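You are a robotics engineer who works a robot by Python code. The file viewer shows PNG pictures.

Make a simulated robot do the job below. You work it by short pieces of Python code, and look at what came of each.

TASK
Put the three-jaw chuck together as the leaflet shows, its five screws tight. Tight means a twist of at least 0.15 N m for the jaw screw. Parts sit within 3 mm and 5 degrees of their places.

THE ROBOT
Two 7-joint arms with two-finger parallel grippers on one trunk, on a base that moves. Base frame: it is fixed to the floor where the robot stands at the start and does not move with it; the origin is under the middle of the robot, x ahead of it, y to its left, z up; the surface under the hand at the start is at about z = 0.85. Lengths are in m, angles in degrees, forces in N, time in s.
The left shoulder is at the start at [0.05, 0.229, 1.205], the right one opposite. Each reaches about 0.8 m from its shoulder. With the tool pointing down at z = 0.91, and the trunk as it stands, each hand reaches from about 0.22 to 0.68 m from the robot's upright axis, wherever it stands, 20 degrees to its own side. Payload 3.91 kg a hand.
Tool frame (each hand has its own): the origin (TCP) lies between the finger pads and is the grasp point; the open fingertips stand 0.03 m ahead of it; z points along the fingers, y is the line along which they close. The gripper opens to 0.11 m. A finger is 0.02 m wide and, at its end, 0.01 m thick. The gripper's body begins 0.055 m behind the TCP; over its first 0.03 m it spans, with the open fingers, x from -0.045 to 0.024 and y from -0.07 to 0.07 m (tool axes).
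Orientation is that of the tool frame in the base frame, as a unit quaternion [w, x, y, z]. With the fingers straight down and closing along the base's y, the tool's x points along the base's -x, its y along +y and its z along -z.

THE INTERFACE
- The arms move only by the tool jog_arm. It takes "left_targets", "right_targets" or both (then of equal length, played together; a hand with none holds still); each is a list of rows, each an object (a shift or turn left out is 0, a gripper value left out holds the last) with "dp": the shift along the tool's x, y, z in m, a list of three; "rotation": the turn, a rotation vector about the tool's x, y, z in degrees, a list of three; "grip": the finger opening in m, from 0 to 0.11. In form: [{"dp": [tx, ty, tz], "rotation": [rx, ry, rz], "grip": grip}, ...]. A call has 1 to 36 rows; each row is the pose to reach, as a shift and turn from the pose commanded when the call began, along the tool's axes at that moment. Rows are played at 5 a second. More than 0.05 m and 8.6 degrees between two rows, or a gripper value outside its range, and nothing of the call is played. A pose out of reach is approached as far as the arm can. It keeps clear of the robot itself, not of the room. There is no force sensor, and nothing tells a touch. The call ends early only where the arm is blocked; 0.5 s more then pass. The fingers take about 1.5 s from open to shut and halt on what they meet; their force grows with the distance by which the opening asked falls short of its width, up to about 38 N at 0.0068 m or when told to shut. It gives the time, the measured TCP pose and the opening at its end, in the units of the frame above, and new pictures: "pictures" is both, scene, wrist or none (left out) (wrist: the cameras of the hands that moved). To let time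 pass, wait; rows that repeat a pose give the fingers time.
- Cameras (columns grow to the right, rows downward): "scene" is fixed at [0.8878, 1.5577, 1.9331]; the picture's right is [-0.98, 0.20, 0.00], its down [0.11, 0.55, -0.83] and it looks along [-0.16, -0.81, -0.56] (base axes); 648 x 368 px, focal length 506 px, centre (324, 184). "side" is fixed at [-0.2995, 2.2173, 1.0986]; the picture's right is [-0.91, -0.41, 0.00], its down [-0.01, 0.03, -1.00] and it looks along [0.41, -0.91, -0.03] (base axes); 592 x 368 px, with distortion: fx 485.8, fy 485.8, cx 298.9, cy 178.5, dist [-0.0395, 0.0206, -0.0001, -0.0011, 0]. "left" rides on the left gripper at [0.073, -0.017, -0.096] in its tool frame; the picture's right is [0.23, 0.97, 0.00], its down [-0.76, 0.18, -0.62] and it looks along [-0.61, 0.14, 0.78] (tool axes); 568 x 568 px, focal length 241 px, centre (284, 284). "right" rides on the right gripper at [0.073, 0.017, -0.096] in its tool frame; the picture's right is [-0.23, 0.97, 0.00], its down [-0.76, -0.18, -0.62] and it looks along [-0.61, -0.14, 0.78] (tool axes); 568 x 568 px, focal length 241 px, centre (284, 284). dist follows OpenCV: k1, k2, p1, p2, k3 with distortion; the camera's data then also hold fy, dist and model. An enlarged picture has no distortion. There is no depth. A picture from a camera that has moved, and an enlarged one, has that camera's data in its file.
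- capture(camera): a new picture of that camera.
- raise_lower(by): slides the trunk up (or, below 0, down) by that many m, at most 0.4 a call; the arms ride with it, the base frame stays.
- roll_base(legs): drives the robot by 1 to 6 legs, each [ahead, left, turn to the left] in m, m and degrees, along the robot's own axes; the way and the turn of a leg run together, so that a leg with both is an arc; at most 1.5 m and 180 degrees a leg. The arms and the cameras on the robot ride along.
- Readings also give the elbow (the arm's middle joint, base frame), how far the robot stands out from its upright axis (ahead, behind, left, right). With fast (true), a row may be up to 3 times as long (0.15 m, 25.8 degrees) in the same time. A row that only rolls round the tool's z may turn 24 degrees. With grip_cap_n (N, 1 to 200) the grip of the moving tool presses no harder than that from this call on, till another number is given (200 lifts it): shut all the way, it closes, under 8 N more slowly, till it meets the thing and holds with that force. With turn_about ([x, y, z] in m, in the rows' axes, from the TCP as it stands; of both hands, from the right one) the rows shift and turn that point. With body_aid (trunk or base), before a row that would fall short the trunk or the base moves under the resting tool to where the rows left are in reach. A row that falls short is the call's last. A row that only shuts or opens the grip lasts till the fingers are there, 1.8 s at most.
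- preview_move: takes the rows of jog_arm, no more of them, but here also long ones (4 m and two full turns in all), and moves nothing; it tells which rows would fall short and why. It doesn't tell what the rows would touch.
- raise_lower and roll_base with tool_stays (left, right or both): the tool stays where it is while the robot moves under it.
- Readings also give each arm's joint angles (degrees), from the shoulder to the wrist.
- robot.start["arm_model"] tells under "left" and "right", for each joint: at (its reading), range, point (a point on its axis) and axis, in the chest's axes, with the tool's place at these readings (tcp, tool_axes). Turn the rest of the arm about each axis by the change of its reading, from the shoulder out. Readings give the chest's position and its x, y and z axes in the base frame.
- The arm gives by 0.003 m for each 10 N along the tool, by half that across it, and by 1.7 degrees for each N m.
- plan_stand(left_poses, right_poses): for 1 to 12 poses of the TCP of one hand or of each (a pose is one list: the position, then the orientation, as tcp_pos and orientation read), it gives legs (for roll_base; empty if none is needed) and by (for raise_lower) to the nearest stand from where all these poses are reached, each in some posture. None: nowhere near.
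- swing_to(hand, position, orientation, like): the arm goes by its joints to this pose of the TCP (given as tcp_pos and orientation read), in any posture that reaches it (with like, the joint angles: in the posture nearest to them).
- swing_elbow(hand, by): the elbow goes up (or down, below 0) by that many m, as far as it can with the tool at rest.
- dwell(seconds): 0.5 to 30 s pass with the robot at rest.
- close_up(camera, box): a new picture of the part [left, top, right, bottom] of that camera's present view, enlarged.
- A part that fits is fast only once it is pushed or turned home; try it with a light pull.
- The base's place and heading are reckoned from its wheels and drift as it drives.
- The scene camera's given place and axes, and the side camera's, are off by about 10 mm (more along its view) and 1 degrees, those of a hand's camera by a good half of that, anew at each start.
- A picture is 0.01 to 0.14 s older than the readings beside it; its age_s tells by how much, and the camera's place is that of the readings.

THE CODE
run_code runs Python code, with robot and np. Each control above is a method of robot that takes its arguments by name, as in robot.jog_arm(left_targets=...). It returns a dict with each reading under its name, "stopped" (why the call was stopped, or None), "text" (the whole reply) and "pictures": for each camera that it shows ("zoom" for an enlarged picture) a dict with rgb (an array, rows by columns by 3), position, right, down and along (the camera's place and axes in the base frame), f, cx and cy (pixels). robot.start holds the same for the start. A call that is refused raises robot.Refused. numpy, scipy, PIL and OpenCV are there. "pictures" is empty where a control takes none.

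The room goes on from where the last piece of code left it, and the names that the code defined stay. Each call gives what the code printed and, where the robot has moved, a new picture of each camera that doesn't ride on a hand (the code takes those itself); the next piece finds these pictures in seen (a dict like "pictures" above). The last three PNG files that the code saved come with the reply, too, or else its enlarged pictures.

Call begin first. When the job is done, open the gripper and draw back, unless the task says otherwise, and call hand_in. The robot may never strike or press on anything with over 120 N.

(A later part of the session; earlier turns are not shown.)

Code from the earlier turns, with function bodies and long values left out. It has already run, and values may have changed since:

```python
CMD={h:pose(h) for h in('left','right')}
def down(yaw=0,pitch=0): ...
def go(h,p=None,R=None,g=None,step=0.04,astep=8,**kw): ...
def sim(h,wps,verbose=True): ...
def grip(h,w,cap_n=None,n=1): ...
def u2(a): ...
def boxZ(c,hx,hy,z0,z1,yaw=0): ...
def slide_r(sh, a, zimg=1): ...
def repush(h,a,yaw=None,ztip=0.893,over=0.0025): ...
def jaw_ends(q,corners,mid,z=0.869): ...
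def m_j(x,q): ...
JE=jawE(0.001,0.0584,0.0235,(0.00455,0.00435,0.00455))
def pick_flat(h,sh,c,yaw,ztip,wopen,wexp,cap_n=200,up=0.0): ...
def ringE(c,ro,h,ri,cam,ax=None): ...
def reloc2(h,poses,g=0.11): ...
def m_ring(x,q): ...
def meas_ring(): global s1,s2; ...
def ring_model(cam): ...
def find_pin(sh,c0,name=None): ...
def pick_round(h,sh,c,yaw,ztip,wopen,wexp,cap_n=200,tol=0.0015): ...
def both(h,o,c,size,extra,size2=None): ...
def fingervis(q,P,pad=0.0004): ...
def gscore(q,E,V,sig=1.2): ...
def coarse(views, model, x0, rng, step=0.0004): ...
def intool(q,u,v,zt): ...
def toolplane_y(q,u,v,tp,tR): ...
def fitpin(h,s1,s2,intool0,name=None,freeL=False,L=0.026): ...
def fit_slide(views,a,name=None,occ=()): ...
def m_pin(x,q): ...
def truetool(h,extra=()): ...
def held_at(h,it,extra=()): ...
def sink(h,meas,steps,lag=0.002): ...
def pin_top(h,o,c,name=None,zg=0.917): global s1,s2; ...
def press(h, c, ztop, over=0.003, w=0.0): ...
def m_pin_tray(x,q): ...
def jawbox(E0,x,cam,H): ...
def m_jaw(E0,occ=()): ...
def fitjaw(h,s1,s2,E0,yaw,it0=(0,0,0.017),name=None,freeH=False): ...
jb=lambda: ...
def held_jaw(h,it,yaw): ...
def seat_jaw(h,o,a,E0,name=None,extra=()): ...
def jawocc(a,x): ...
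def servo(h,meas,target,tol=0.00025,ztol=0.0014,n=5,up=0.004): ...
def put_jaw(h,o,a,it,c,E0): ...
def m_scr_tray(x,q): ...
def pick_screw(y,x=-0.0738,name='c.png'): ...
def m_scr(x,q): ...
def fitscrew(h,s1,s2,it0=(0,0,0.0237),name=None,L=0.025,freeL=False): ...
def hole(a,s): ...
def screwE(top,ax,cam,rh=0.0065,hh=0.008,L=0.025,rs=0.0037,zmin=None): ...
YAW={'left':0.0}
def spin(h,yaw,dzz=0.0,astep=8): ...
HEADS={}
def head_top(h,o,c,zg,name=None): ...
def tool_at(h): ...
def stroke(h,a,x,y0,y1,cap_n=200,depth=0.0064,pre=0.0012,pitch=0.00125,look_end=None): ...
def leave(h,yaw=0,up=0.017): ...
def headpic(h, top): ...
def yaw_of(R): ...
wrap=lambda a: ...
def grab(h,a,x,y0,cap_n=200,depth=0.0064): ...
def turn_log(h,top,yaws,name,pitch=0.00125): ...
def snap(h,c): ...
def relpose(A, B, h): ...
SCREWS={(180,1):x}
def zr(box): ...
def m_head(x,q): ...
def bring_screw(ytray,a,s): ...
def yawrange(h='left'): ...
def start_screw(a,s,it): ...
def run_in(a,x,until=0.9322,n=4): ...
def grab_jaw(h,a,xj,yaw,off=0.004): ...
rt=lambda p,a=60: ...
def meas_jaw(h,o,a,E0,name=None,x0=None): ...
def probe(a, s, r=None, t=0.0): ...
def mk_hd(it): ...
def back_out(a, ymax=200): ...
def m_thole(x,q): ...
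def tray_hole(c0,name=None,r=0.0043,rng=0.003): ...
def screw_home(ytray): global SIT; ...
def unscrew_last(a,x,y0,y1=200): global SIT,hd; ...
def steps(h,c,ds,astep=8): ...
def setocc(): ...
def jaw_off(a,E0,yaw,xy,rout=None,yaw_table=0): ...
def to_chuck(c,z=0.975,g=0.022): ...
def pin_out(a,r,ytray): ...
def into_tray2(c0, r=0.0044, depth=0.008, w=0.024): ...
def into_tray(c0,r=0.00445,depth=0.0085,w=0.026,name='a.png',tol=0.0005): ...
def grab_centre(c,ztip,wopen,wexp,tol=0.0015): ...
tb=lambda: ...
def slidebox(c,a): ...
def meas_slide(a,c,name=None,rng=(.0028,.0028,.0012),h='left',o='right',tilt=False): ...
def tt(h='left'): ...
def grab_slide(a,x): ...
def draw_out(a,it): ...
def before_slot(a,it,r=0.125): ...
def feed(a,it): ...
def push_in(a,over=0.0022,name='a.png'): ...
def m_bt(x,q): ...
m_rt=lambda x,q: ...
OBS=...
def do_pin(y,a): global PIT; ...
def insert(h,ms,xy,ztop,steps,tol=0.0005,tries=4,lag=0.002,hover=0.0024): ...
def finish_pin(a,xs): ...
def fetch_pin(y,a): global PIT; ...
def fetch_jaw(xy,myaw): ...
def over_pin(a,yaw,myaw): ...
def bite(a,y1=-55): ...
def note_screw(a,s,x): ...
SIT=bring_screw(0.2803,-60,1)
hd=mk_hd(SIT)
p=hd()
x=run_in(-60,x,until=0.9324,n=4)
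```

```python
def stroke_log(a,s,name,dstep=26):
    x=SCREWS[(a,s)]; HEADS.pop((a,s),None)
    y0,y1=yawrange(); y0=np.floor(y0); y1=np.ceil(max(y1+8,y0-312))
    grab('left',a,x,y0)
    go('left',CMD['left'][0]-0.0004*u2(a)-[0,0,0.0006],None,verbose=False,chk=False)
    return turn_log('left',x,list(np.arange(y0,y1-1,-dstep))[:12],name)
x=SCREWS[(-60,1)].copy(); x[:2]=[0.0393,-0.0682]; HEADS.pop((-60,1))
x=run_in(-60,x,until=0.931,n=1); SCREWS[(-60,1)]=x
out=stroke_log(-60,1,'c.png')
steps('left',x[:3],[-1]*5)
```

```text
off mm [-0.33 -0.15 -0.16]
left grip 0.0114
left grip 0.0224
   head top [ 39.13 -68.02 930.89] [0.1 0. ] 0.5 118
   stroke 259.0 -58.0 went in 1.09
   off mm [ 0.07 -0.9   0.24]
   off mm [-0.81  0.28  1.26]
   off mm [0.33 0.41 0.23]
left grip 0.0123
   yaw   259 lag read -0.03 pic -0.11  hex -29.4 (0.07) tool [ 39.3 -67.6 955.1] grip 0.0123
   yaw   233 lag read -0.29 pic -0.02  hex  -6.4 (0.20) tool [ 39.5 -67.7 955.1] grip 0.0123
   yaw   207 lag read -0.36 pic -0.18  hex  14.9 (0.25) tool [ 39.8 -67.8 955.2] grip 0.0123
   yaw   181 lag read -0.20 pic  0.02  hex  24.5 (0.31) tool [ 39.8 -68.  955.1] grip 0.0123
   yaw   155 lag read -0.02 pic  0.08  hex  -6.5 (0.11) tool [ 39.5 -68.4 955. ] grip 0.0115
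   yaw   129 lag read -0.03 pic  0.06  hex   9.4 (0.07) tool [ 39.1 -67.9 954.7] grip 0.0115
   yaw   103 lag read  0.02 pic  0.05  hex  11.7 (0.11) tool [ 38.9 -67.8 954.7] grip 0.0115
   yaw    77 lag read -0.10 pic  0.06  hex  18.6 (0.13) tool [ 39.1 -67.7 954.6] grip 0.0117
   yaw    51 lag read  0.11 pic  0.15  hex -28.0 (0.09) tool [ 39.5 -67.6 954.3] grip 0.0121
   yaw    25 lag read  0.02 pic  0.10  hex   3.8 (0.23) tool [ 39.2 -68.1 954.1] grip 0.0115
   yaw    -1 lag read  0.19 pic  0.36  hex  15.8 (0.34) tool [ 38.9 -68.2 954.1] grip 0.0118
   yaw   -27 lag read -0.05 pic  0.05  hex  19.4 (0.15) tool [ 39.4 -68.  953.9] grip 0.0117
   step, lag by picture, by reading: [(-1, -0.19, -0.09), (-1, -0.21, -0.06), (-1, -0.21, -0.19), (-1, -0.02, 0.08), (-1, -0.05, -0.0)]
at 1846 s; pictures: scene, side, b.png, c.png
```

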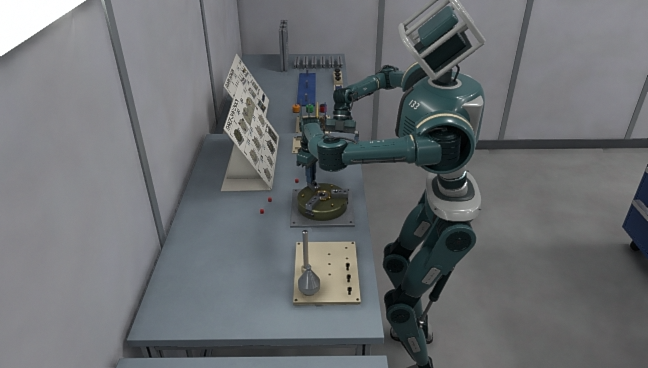

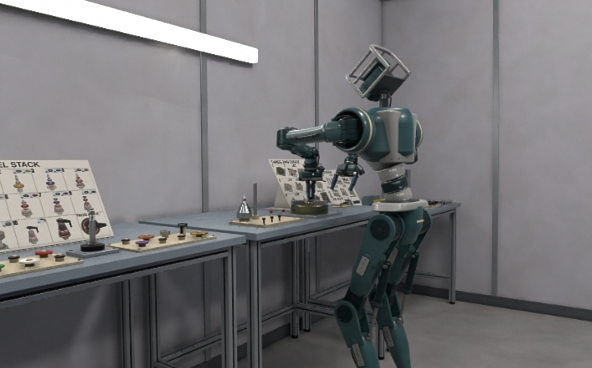

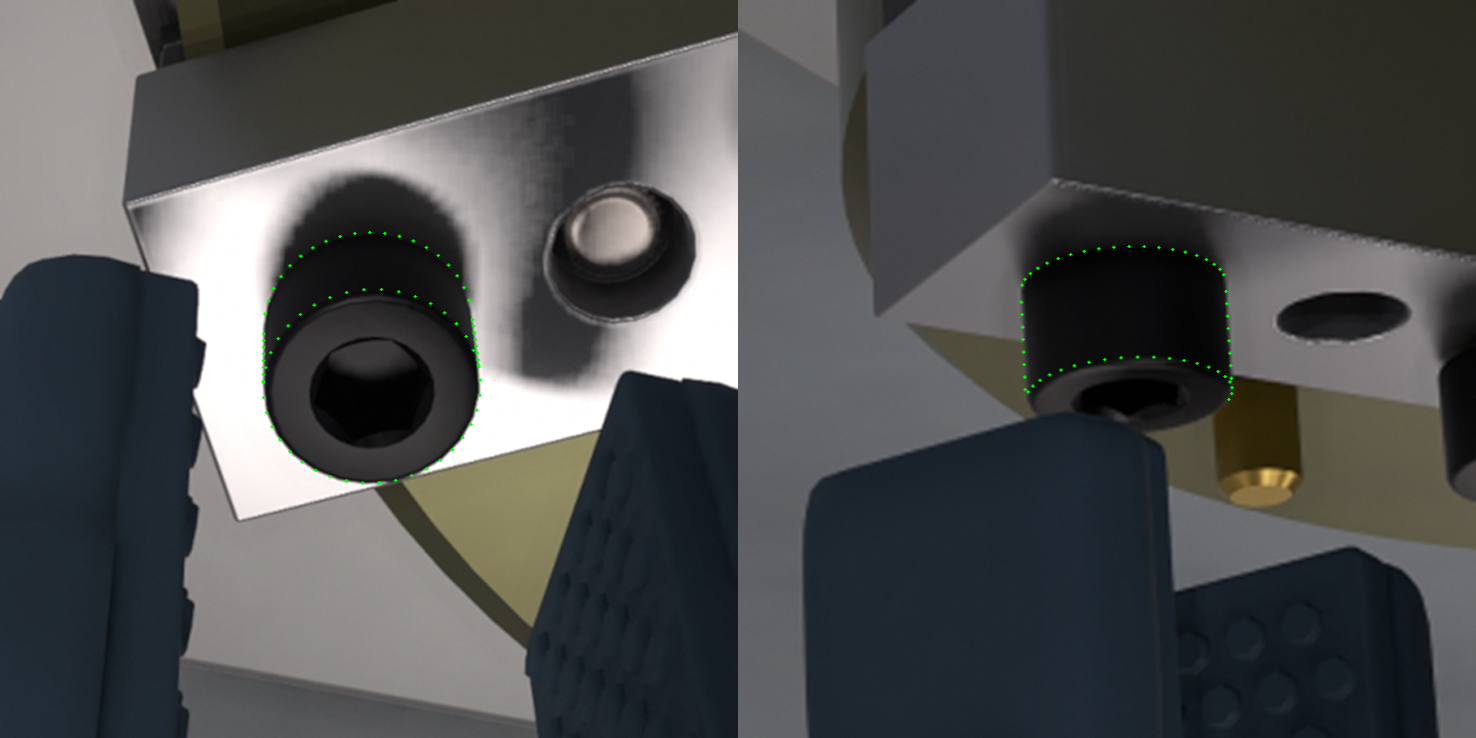

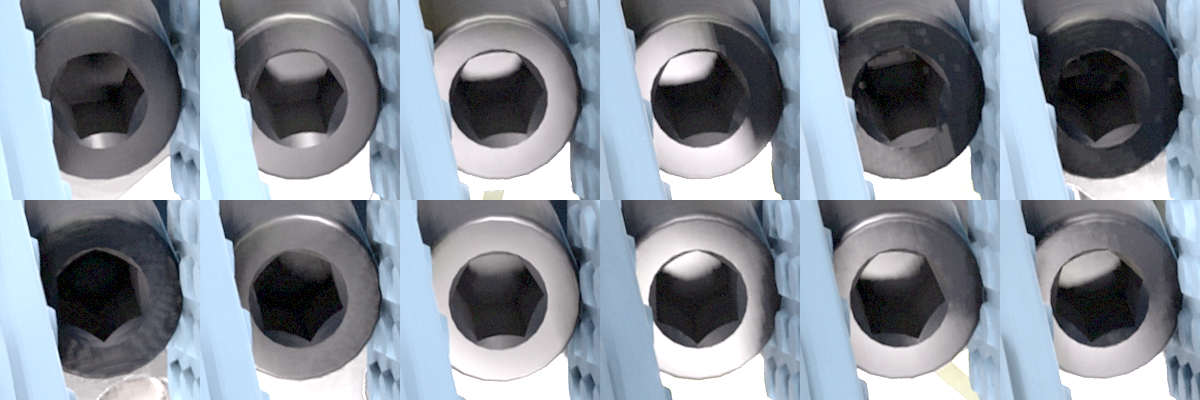

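```python
def gauge(c,n=6):
    grip('left',0.022,None,2); spin('left',YAW['left']+14); spin('left',YAW['left']-4); grip('left',0,None,3)
    return steps('left',c,[-1]*n)
o=gauge(x[:3])
```

```text
left grip 0.0223
left grip 0.0116
   step, lag by picture, by reading: [(-1, 0.54, 0.42), (-1, 0.61, 0.69), (-1, 0.83, 0.72), (-1, 0.4, 0.27), (-1, 0.51, 0.54), (-1, 0.68, 0.6)]
at 1851 s; pictures: scene, side, 5144_zoom.png, 5147_zoom.png, 5150_zoom.png
```

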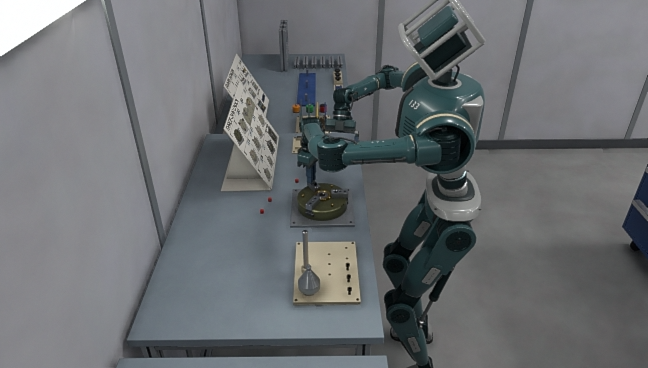

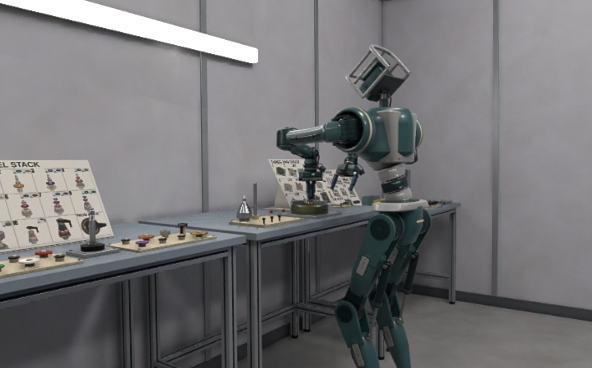

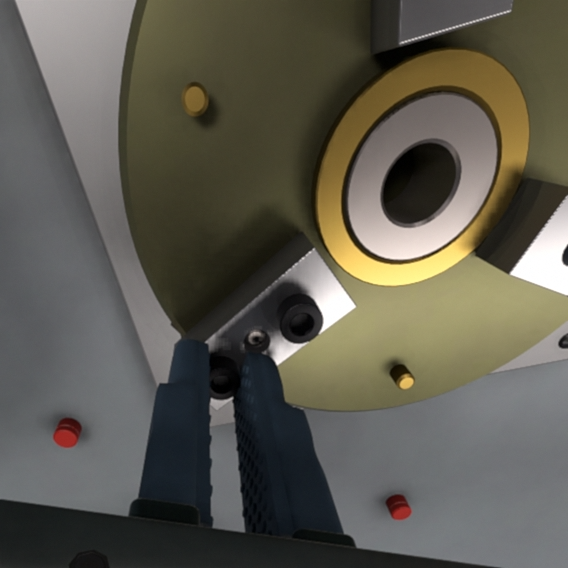

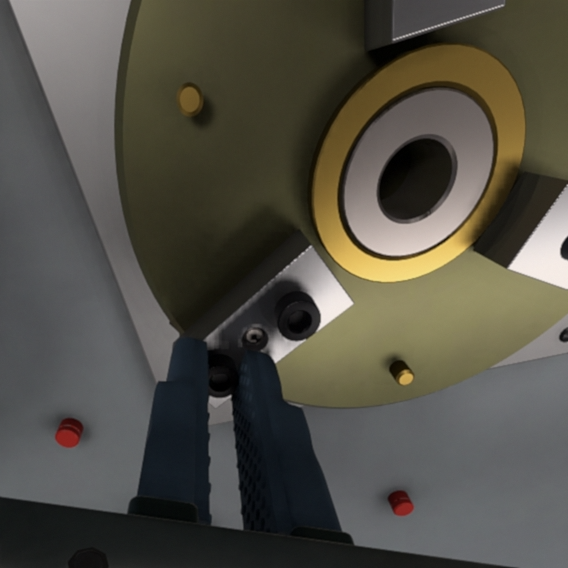

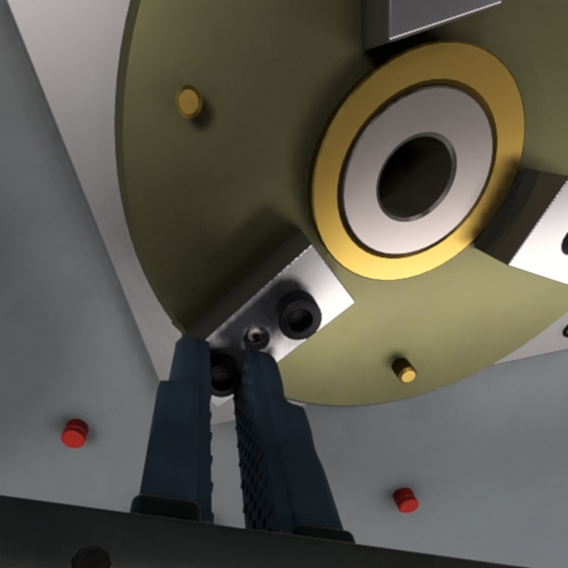

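```python
leave('left'); x,ss=head_top('left','right',x,0.9306,'a.png'); note_screw(-60,1,x); print(rt(x[:3],-60))
def over_head(a,s):
    x=SCREWS[(a,s)]; HEADS.pop((a,s),None)
    go('left',np.r_[x[:2],max(CMD['left'][0][2],x[2]+0.0105+0.0305)],None,g=0.022,step=0.015,verbose=False)
    x,ss=head_top('left','right',x,x[2],'b.png'); SCREWS[(a,s)]=x; print(rt(x[:3],a)); return x
x=over_head(-60,-1)
x=run_in(-60,x,until=0.9312,n=1); SCREWS[(-60,-1)]=x
out=stroke_log(-60,-1,'c.png')
o=gauge(x[:3])
```

```text
left grip 0.0215
   head top [ 38.94 -68.07 930.7 ] [ 0.2 -0.4] 0.54 114
[ 78.42  -0.31 930.7 ]
   head top [ 23.6  -40.32 931.9 ] [-0.1  0.2] 0.58 98
[ 46.72   0.28 931.9 ]
   off mm [-0.3  -0.37 -0.8 ]
   off mm [-0.13  0.22 -0.12]
left grip 0.0116
left grip 0.0218
   head top [ 23.58 -40.3  930.82] [-0.  -0.2] 0.43 120
   stroke 256.0 -61.0 went in 1.08
   off mm [-0.14 -1.15 -0.1 ]
   off mm [-0.08 -0.14  0.  ]
left grip 0.012
   yaw   256 lag read -0.08 pic -0.08  hex  28.4 (0.10) tool [ 23.5 -40.5 954.8] grip 0.0120
   yaw   230 lag read  0.14 pic  0.01  hex   0.3 (0.17) tool [ 23.3 -40.3 954.7] grip 0.0120
   yaw   204 lag read -0.13 pic  0.01  hex  17.0 (0.28) tool [ 23.1 -40.5 954.8] grip 0.0120
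   yaw   178 lag read  0.02 pic  0.10  hex  24.8 (0.32) tool [ 23.3 -40.5 954.5] grip 0.0120
   yaw   152 lag read  0.08 pic  0.25  hex  23.0 (0.08) tool [ 23.4 -40.4 954.6] grip 0.0120
   yaw   126 lag read  0.24 pic  0.34  hex -25.5 (0.09) tool [ 22.9 -39.7 954.4] grip 0.0113
   yaw   100 lag read  0.26 pic  0.40  hex   6.0 (0.09) tool [ 23.4 -39.5 954.2] grip 0.0116
   yaw    74 lag read -0.09 pic  0.03  hex  15.1 (0.15) tool [ 23.6 -40.  954.2] grip 0.0117
   yaw    48 lag read -0.04 pic  0.08  hex  28.8 (0.16) tool [ 23.2 -40.7 954.2] grip 0.0121
   yaw    22 lag read  0.02 pic  0.02  hex   4.1 (0.25) tool [ 23.4 -40.4 954.2] grip 0.0116
   yaw    -4 lag read  0.18 pic  0.37  hex  16.5 (0.38) tool [ 23.1 -40.4 954.2] grip 0.0124
   yaw   -30 lag read -0.09 pic  0.02  hex  28.0 (0.14) tool [ 23.1 -40.  954. ] grip 0.0118
left grip 0.0215
left grip 0.012
   step, lag by picture, by reading: [(-1, 0.26, 0.06), (-1, 0.37, 0.33), (-1, 0.38, 0.39), (-1, 0.45, 0.3), (-1, 0.5, 0.47), (-1, 0.68, 0.49)]
at 1901 s; pictures: scene, side, a.png, b.png, c.png
```

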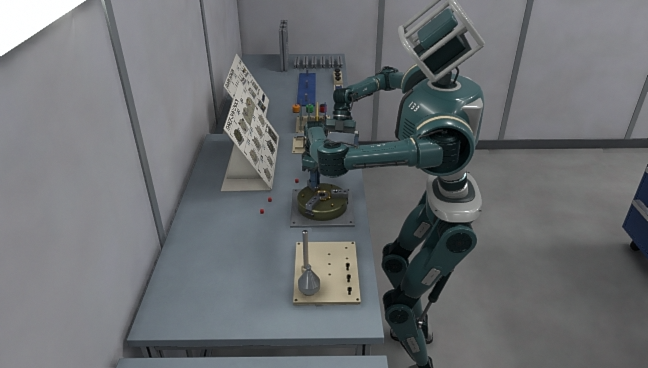

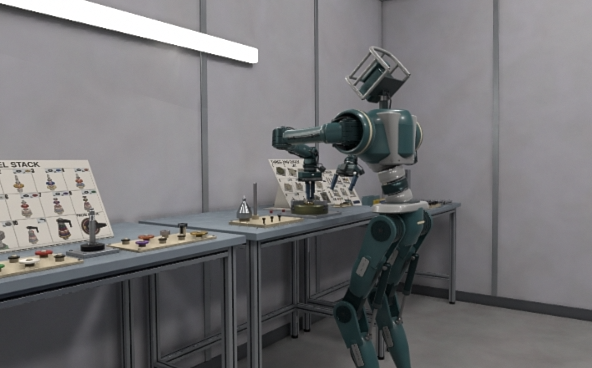

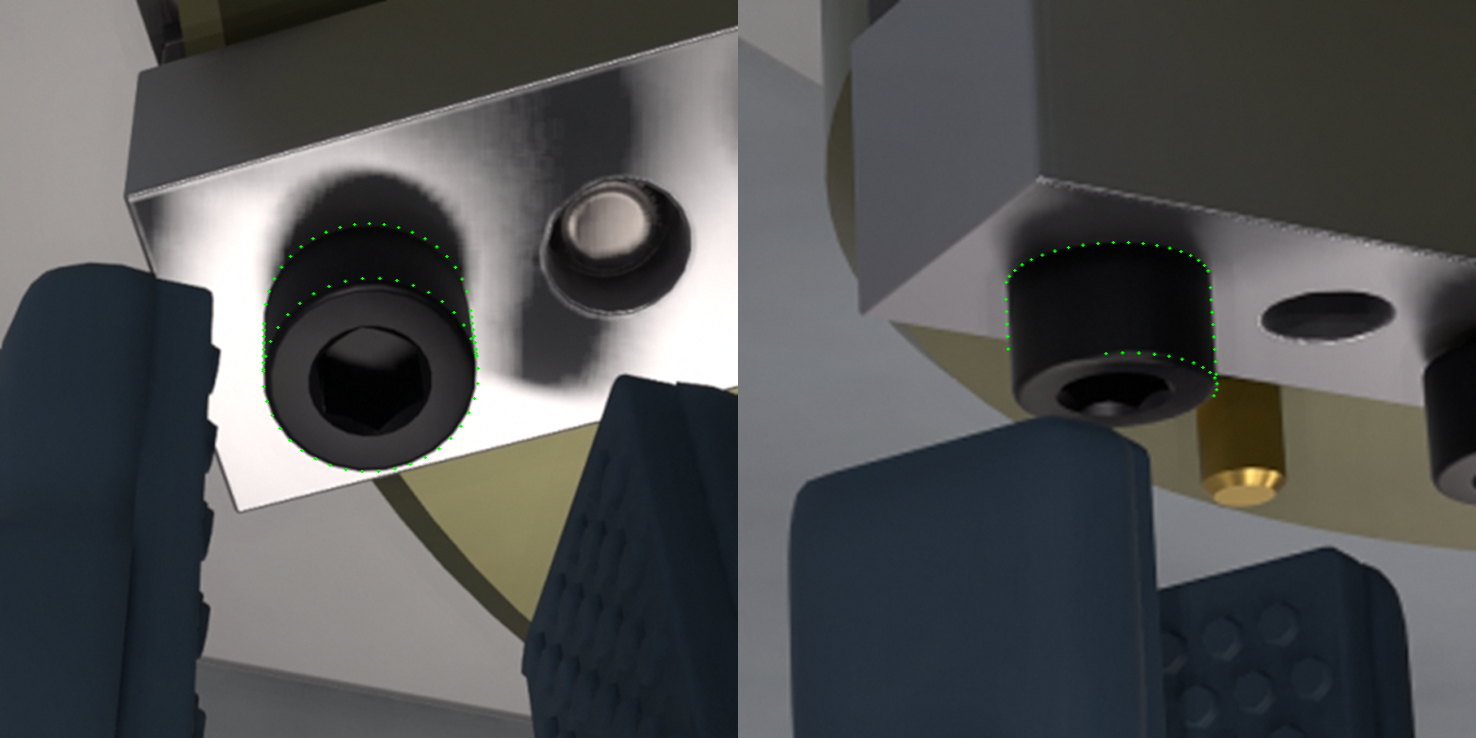

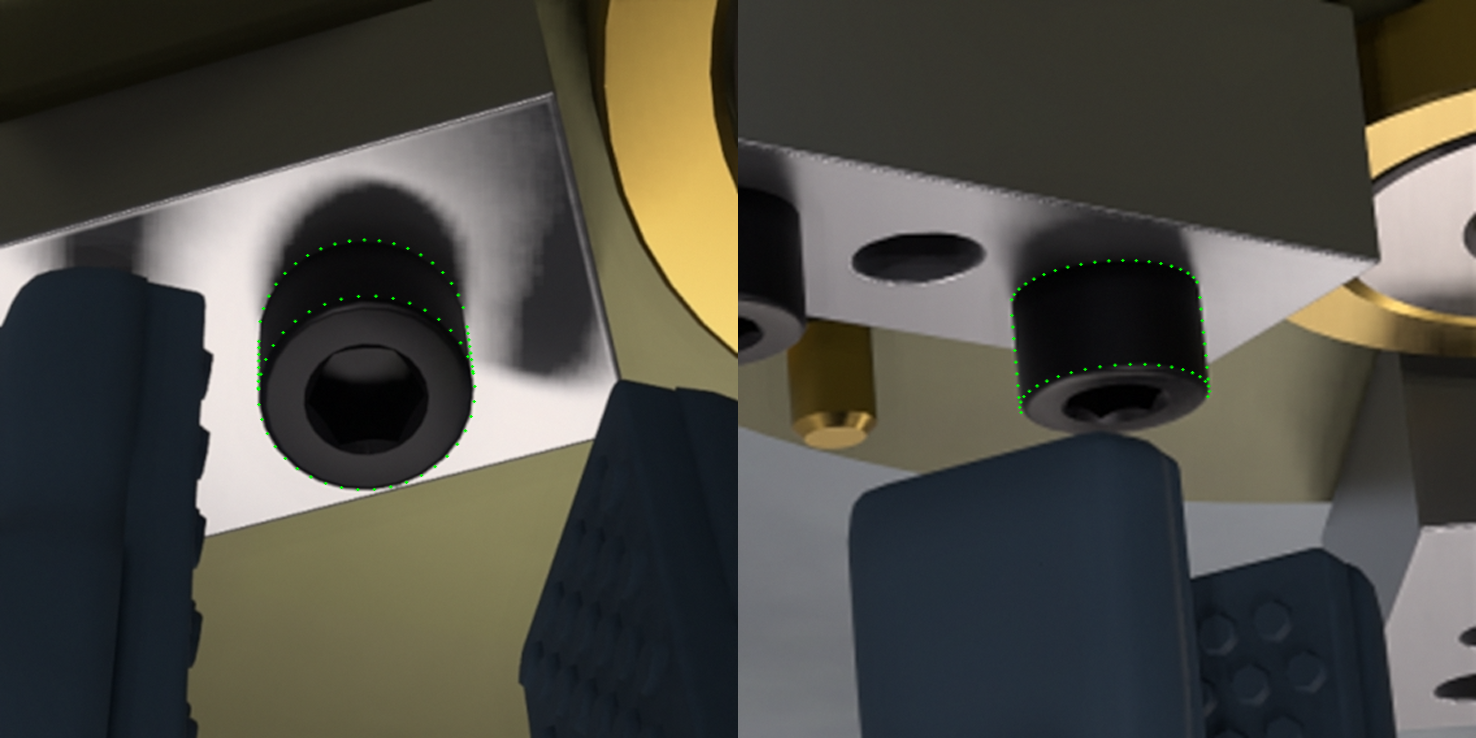

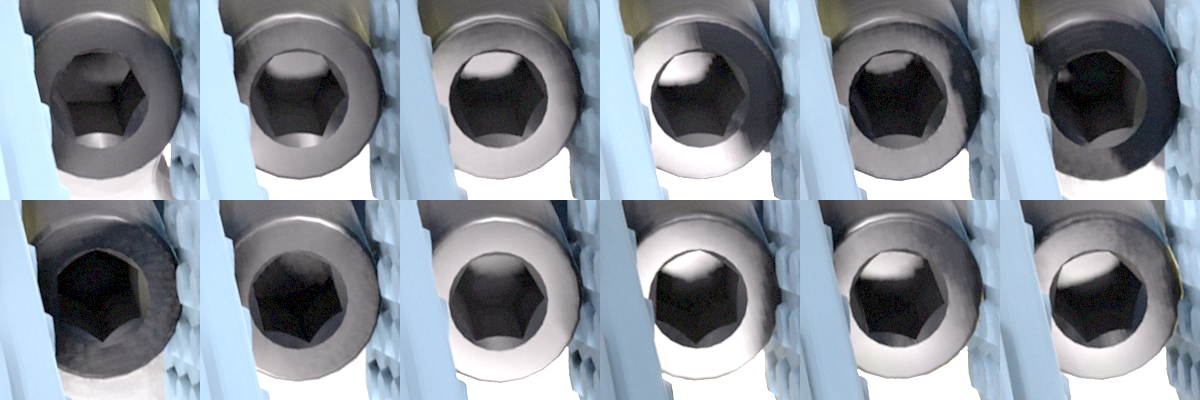

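```python
leave('left'); x,ss=head_top('left','right',x,0.9306); note_screw(-60,-1,x); print(rt(x[:3],-60))
xj=meas_jaw('left','right',-60,JE)
go('left',CMD['left'][0]*[1,1,0]+[0,0,1.0],None,step=0.02,verbose=False)
go('left',[0.0,0.05,1.0],None,step=0.03,verbose=False)
go('right',*OBS[60],verbose=False)
SIT=bring_screw(0.3300,60,-1); hd=mk_hd(SIT)
```

```text
left grip 0.0217
   head top [ 23.59 -40.29 930.64] [ 0.2 -0.3] 0.74 126
[ 46.69   0.29 930.64]
   jaw -60 r,t,z [ 62.01  -0.37 922.53] -1.24 0.39 140
   screw [-73.68 330.31 884.2 ] 0.23 53
left grip 0.0116
worst (0.0829477911192022, 'body', 'rod', array([-0.072,  0.303,  1.002])) end j [  89.   29.  -93.  104.  -92.   87. -100.] elbow [-0.0495  0.3316  1.2156]
   screw top [ 21.91  39.01 960.71] [-0.   0.6] L 24.5 0.42 115 top in tool [ 0.82 -0.11 22.7 ] tip in tool [ 1.05 -0.17 55.2 ]
   jaw 60 r,t,z [ 62.9   -0.19 922.69] -0.35 0.46 146
at 1920 s; pictures: scene, side, c.png, a.png, b.png
```

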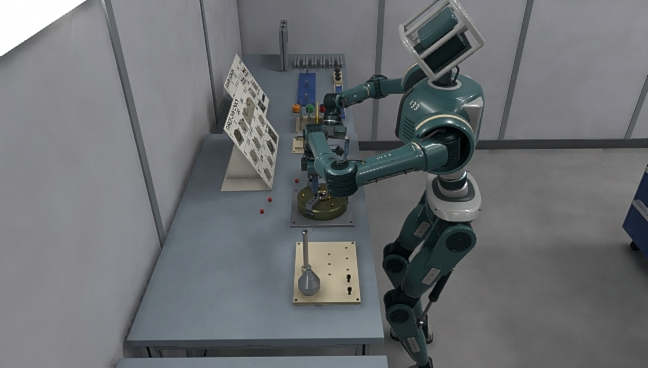

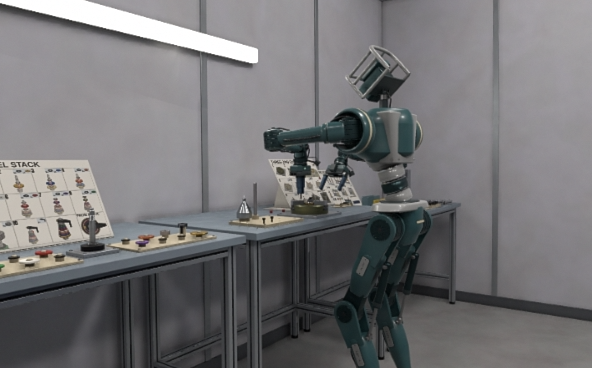

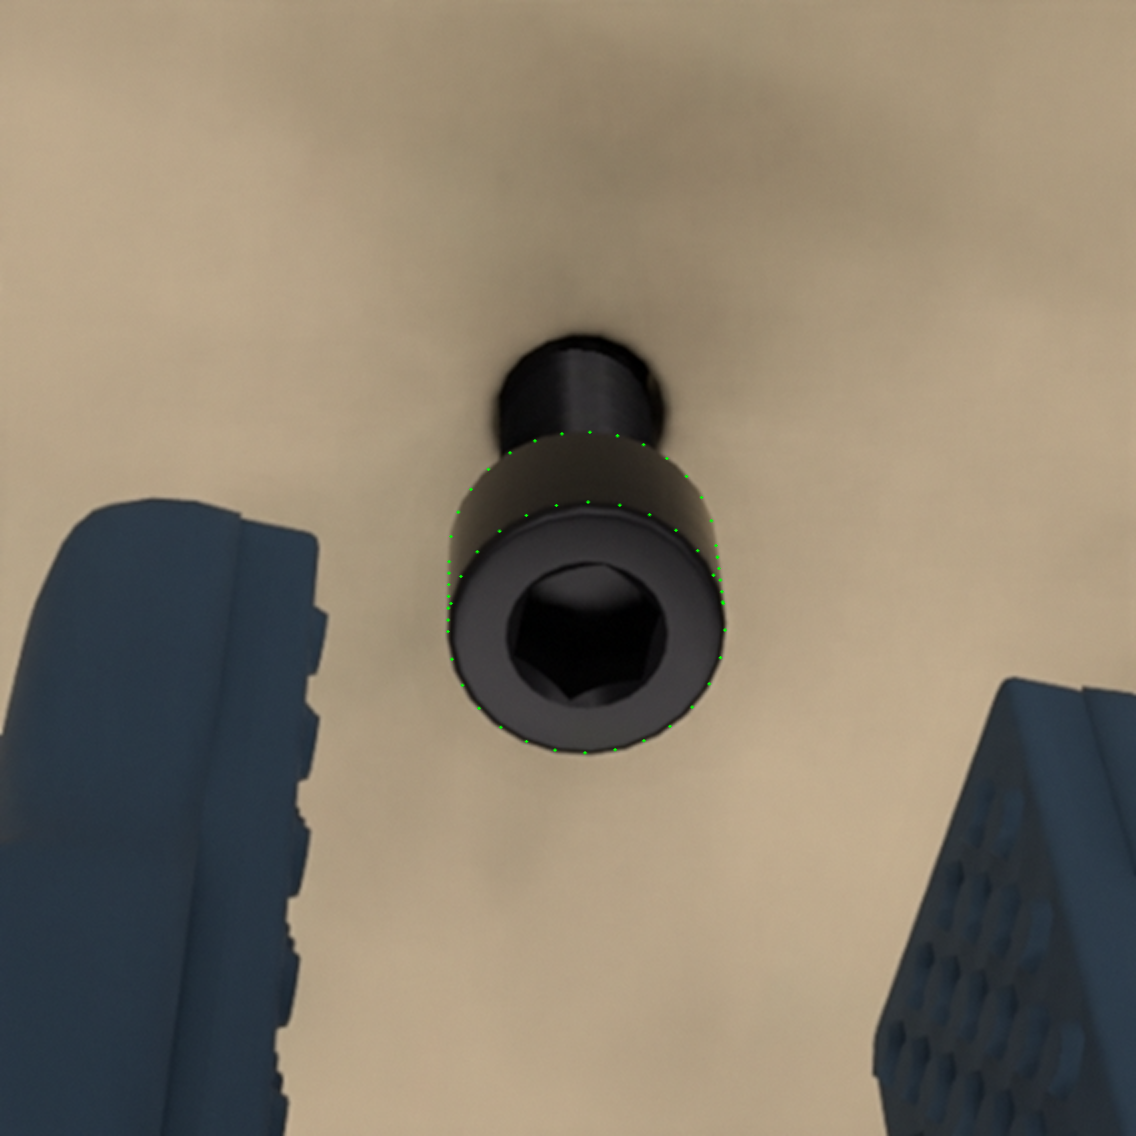

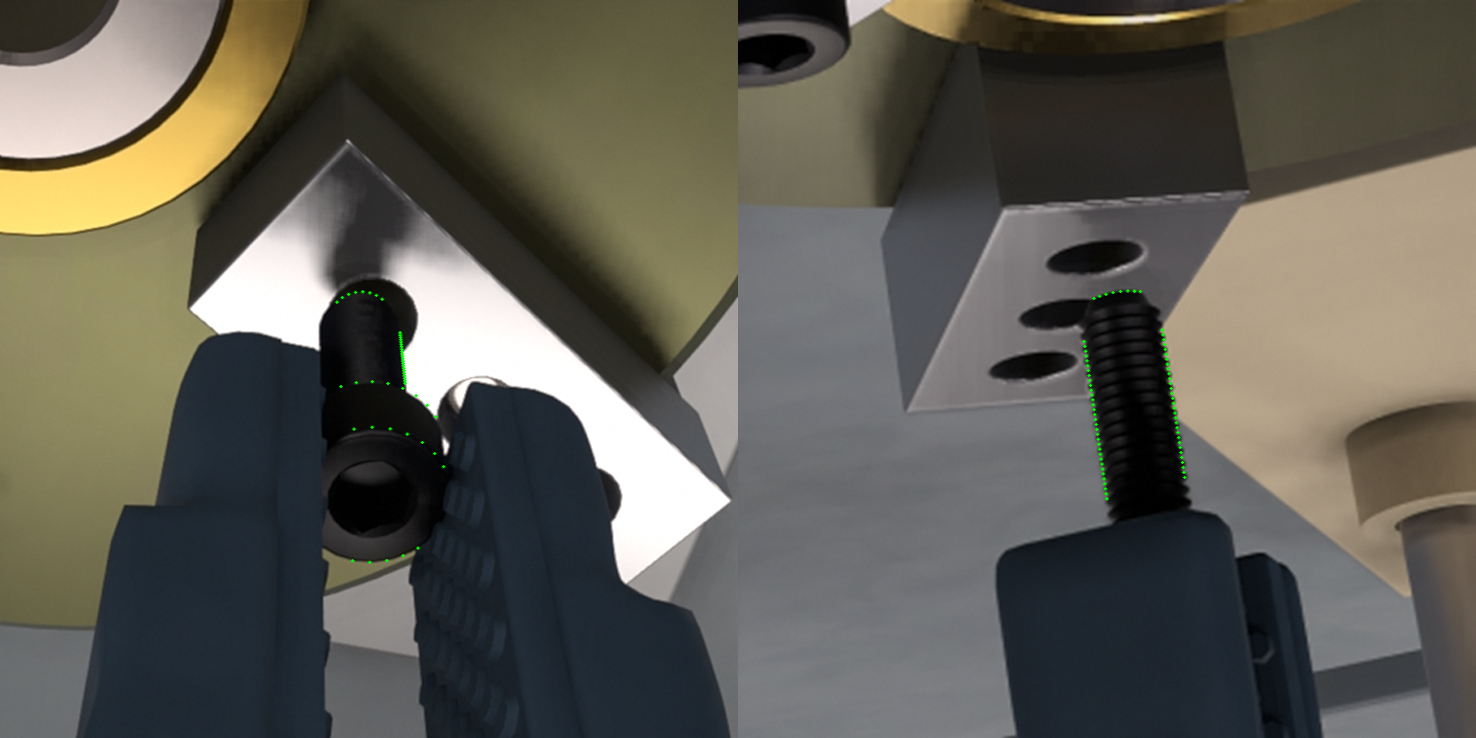

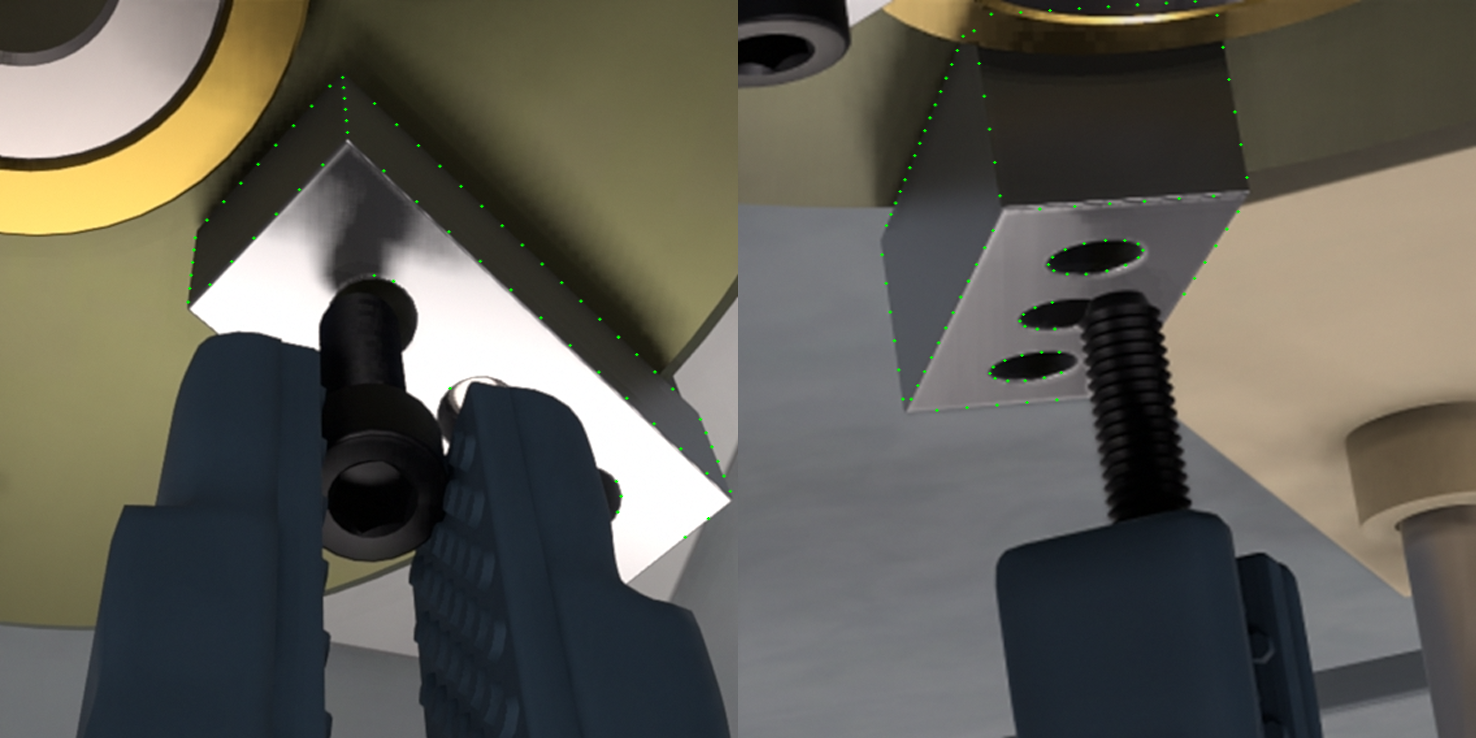

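```python
p=probe(60,-1,r=0.0468,t=0.0)
print(yawrange()); print(bite(60,-50))
```

```text
off mm [-0.62  1.31  3.13]
   off mm [ 0.4  -0.81  0.79]
   off mm [ 0.28 -0.08 -0.41]
   at [ 24.18  39.05 953.74] lag 0.65
   at [ 23.37  40.5  948.36] lag 0.27
   at [ 24.13  40.93 942.92] lag -0.17
   at [ 23.9   41.01 939.6 ] lag 0.51
   off mm [0.51 0.49 0.6 ]
   off mm [ 0.07 -0.51 -0.04]
   off mm [0.04 0.3  0.14]
   down [ 47.13   0.12 938.79] lag 0.87
   down [ 47.07   0.2  936.81] lag 0.09
   down [ 46.89   0.34 935.6 ] lag 0.07
   down [ 47.    -0.03 935.5 ] lag 1.17
   down [ 46.98  -0.05 935.48] lag 2.35
(261.1, -56.900000000000006)
   turned [ 47.14  -0.22 935.32]
   pull [ 48.83  -0.26 935.42] held
True
at 1934 s; pictures: scene, side, 5408_zoom.png, 5412_zoom.png, 5415_zoom.png
```

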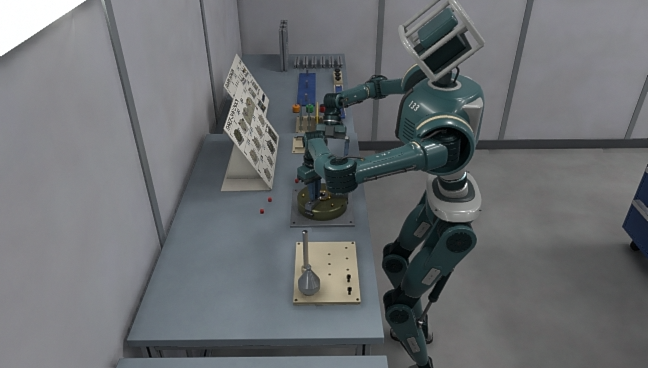

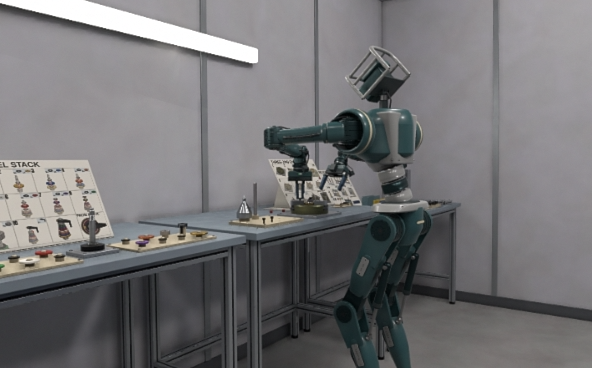

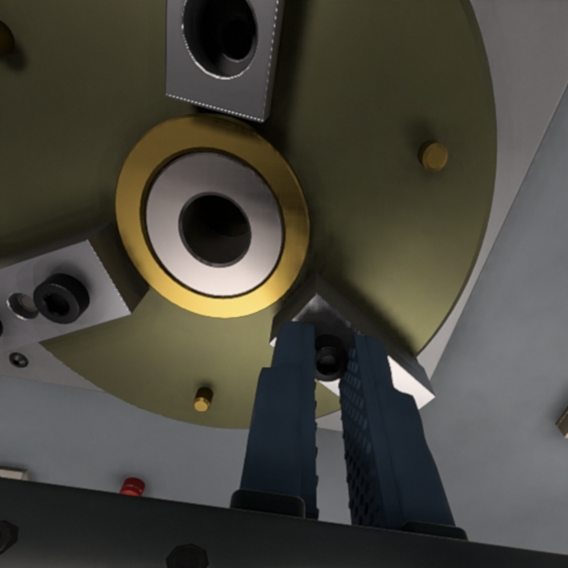

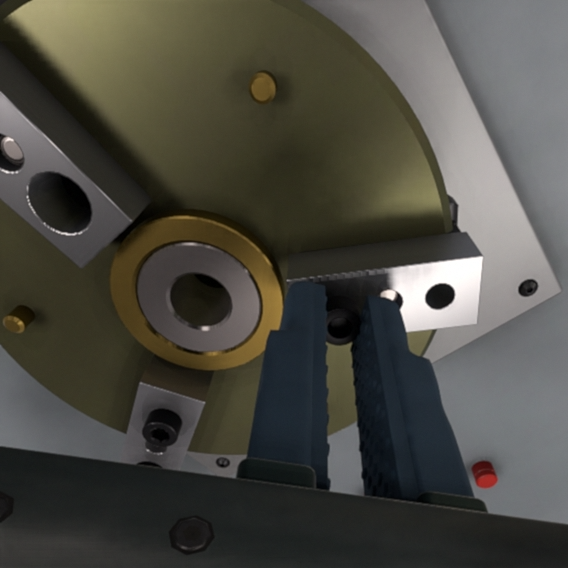

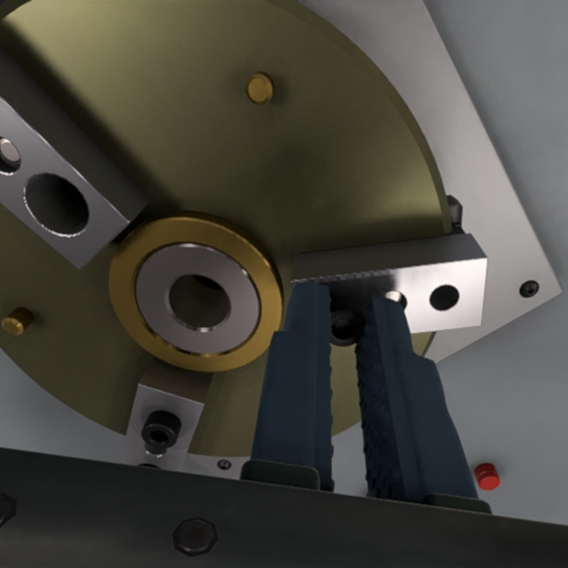

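```python
p=hd(); print(rt(p,60))
for k in range(4):
    go('left',CMD['left'][0]-0.001*u2(60),None,step=0.001,verbose=False,chk=False); p2=hd(); print(rt(p2,60))
    if (p-p2)@u2(60)<0.0003 and k>0: break
    p=p2
go('left',CMD['left'][0]+0.0005*u2(60),None,step=0.001,verbose=False,chk=False)
p=hd(); leave('left')
x,ss=head_top('left','right',p,p[2],'a.png'); print(rt(x[:3],60))
x=run_in(60,x,until=0.9324,n=4)
note_screw(60,-1,x); print(rt(x[:3],60))
```

```text
[ 48.84  -0.25 935.35]
[ 48.83  -0.25 935.36]
[ 48.02  -0.22 935.37]
[ 47.9   -0.23 935.35]
left grip 0.0226
   head top [ 24.37  41.44 935.16] [-2.5  2.2] 0.55 102
[ 48.07  -0.39 935.16]
   off mm [ 0.53 -0.8   0.01]
   off mm [ 1.62 -0.    0.43]
   off mm [-1.19 -0.03  0.82]
   off mm [-0.38 -0.11 -0.23]
left grip 0.0114
left grip 0.0224
   head top [ 23.46  40.97 934.11] [-0.8 -0.1] 0.51 102
   stroke 260.0 -57.0 went in 1.05
   off mm [0.1  0.34 0.25]
left grip 0.0121
left grip 0.0221
   head top [ 23.46  40.57 933.07] [ 0.5 -0.1] 0.55 101
   stroke 260.0 -57.0 went in 1.04
   off mm [-0.68 -0.53 -0.02]
   off mm [ 0.41 -0.66  0.42]
   off mm [-0.54  0.34 -0.06]
   off mm [-0.42  0.29 -0.4 ]
left grip 0.012
left grip 0.0219
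   head top [ 23.64  40.25 931.97] [ 0.7 -0.2] 0.58 104
   stroke 260.0 -57.0 went in 1.1
[ 46.68  -0.35 931.97]
at 2000 s; pictures: scene, side, a.png, b.png
```

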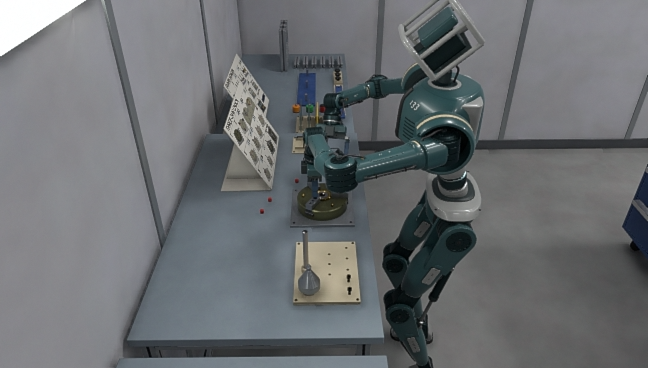

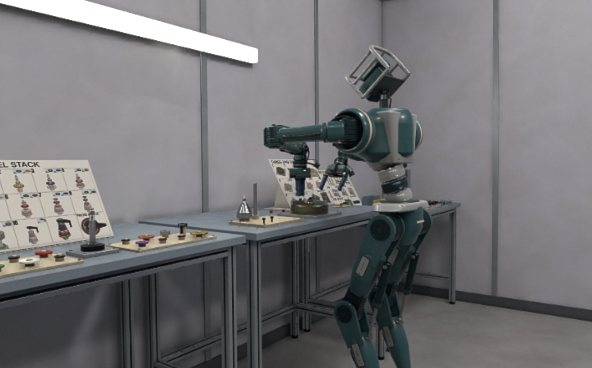

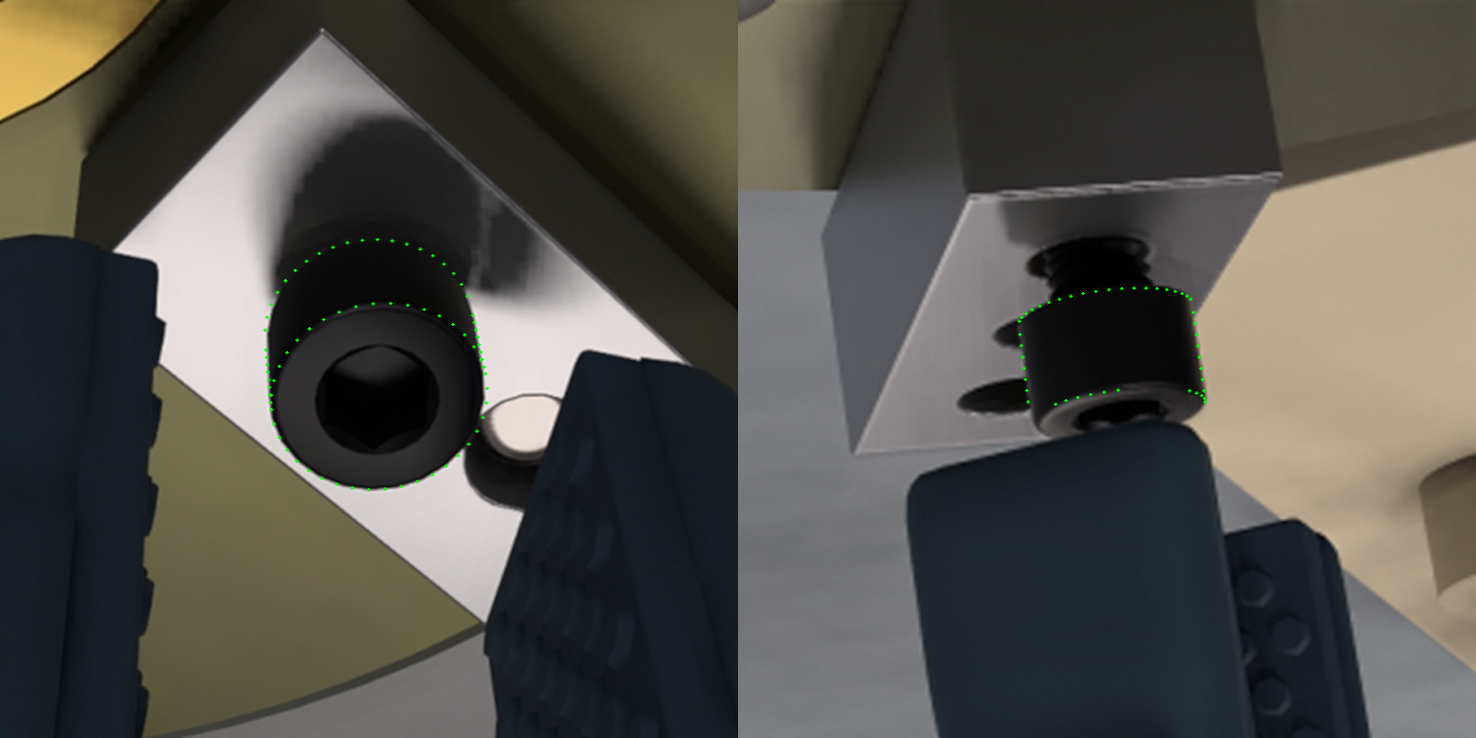

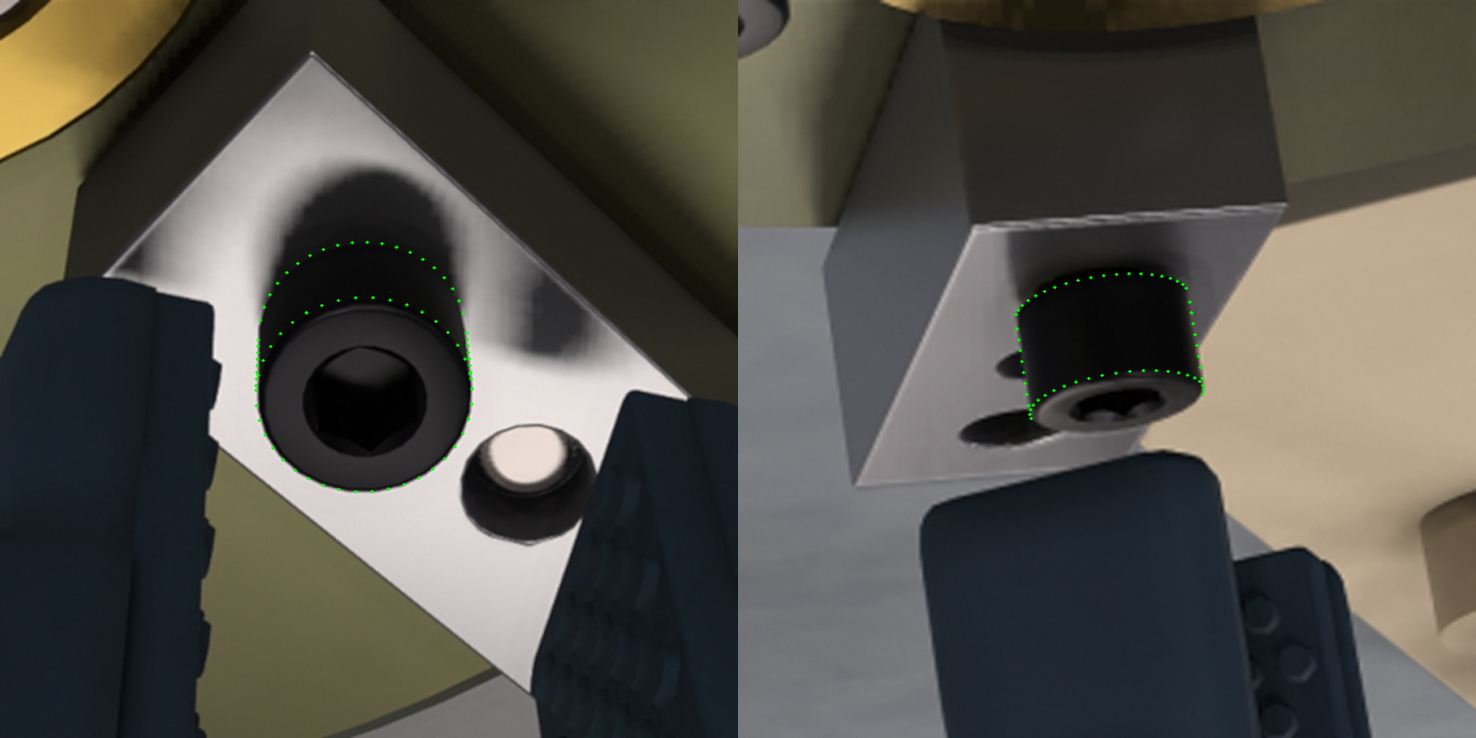

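```python
w=sim('left',[(CMD['left'][0]*[1,1,0]+[0,0,1.0],down(0)),([-0.07,0.17,1.0],down(0)),([-0.0738,0.381,0.99],down(0)),([-0.0738,0.381,0.907],down(0))]); assert w[0]>0.02
SIT=bring_screw(0.381,60,1); hd=mk_hd(SIT)
```

```text
worst (0.0740982886467782, 'body', 'rod', array([-0.074,  0.381,  0.907])) end j [  82.   92. -108.  121. -104.   68. -144.] elbow [-0.3068  0.5292  1.216 ]
   screw [-74.47 379.86 884.2 ] 0.2 54
left grip 0.0116
worst (0.0817023405519629, 'body', 'rod', array([-0.069,  0.302,  1.004])) end j [  86.   34.  -88.  103.  -94.   90. -106.] elbow [-0.0602  0.3518  1.1992]
   screw top [ 39.74  68.42 962.19] [-0.2  0.7] L 24.5 0.32 121 top in tool [-0.75  0.36 21.92] tip in tool [-0.32  0.21 54.42]
   jaw 60 r,t,z [ 62.28  -0.91 922.69] -0.01 0.53 118
at 2015 s; pictures: scene, side, c.png, a.png, b.png
```

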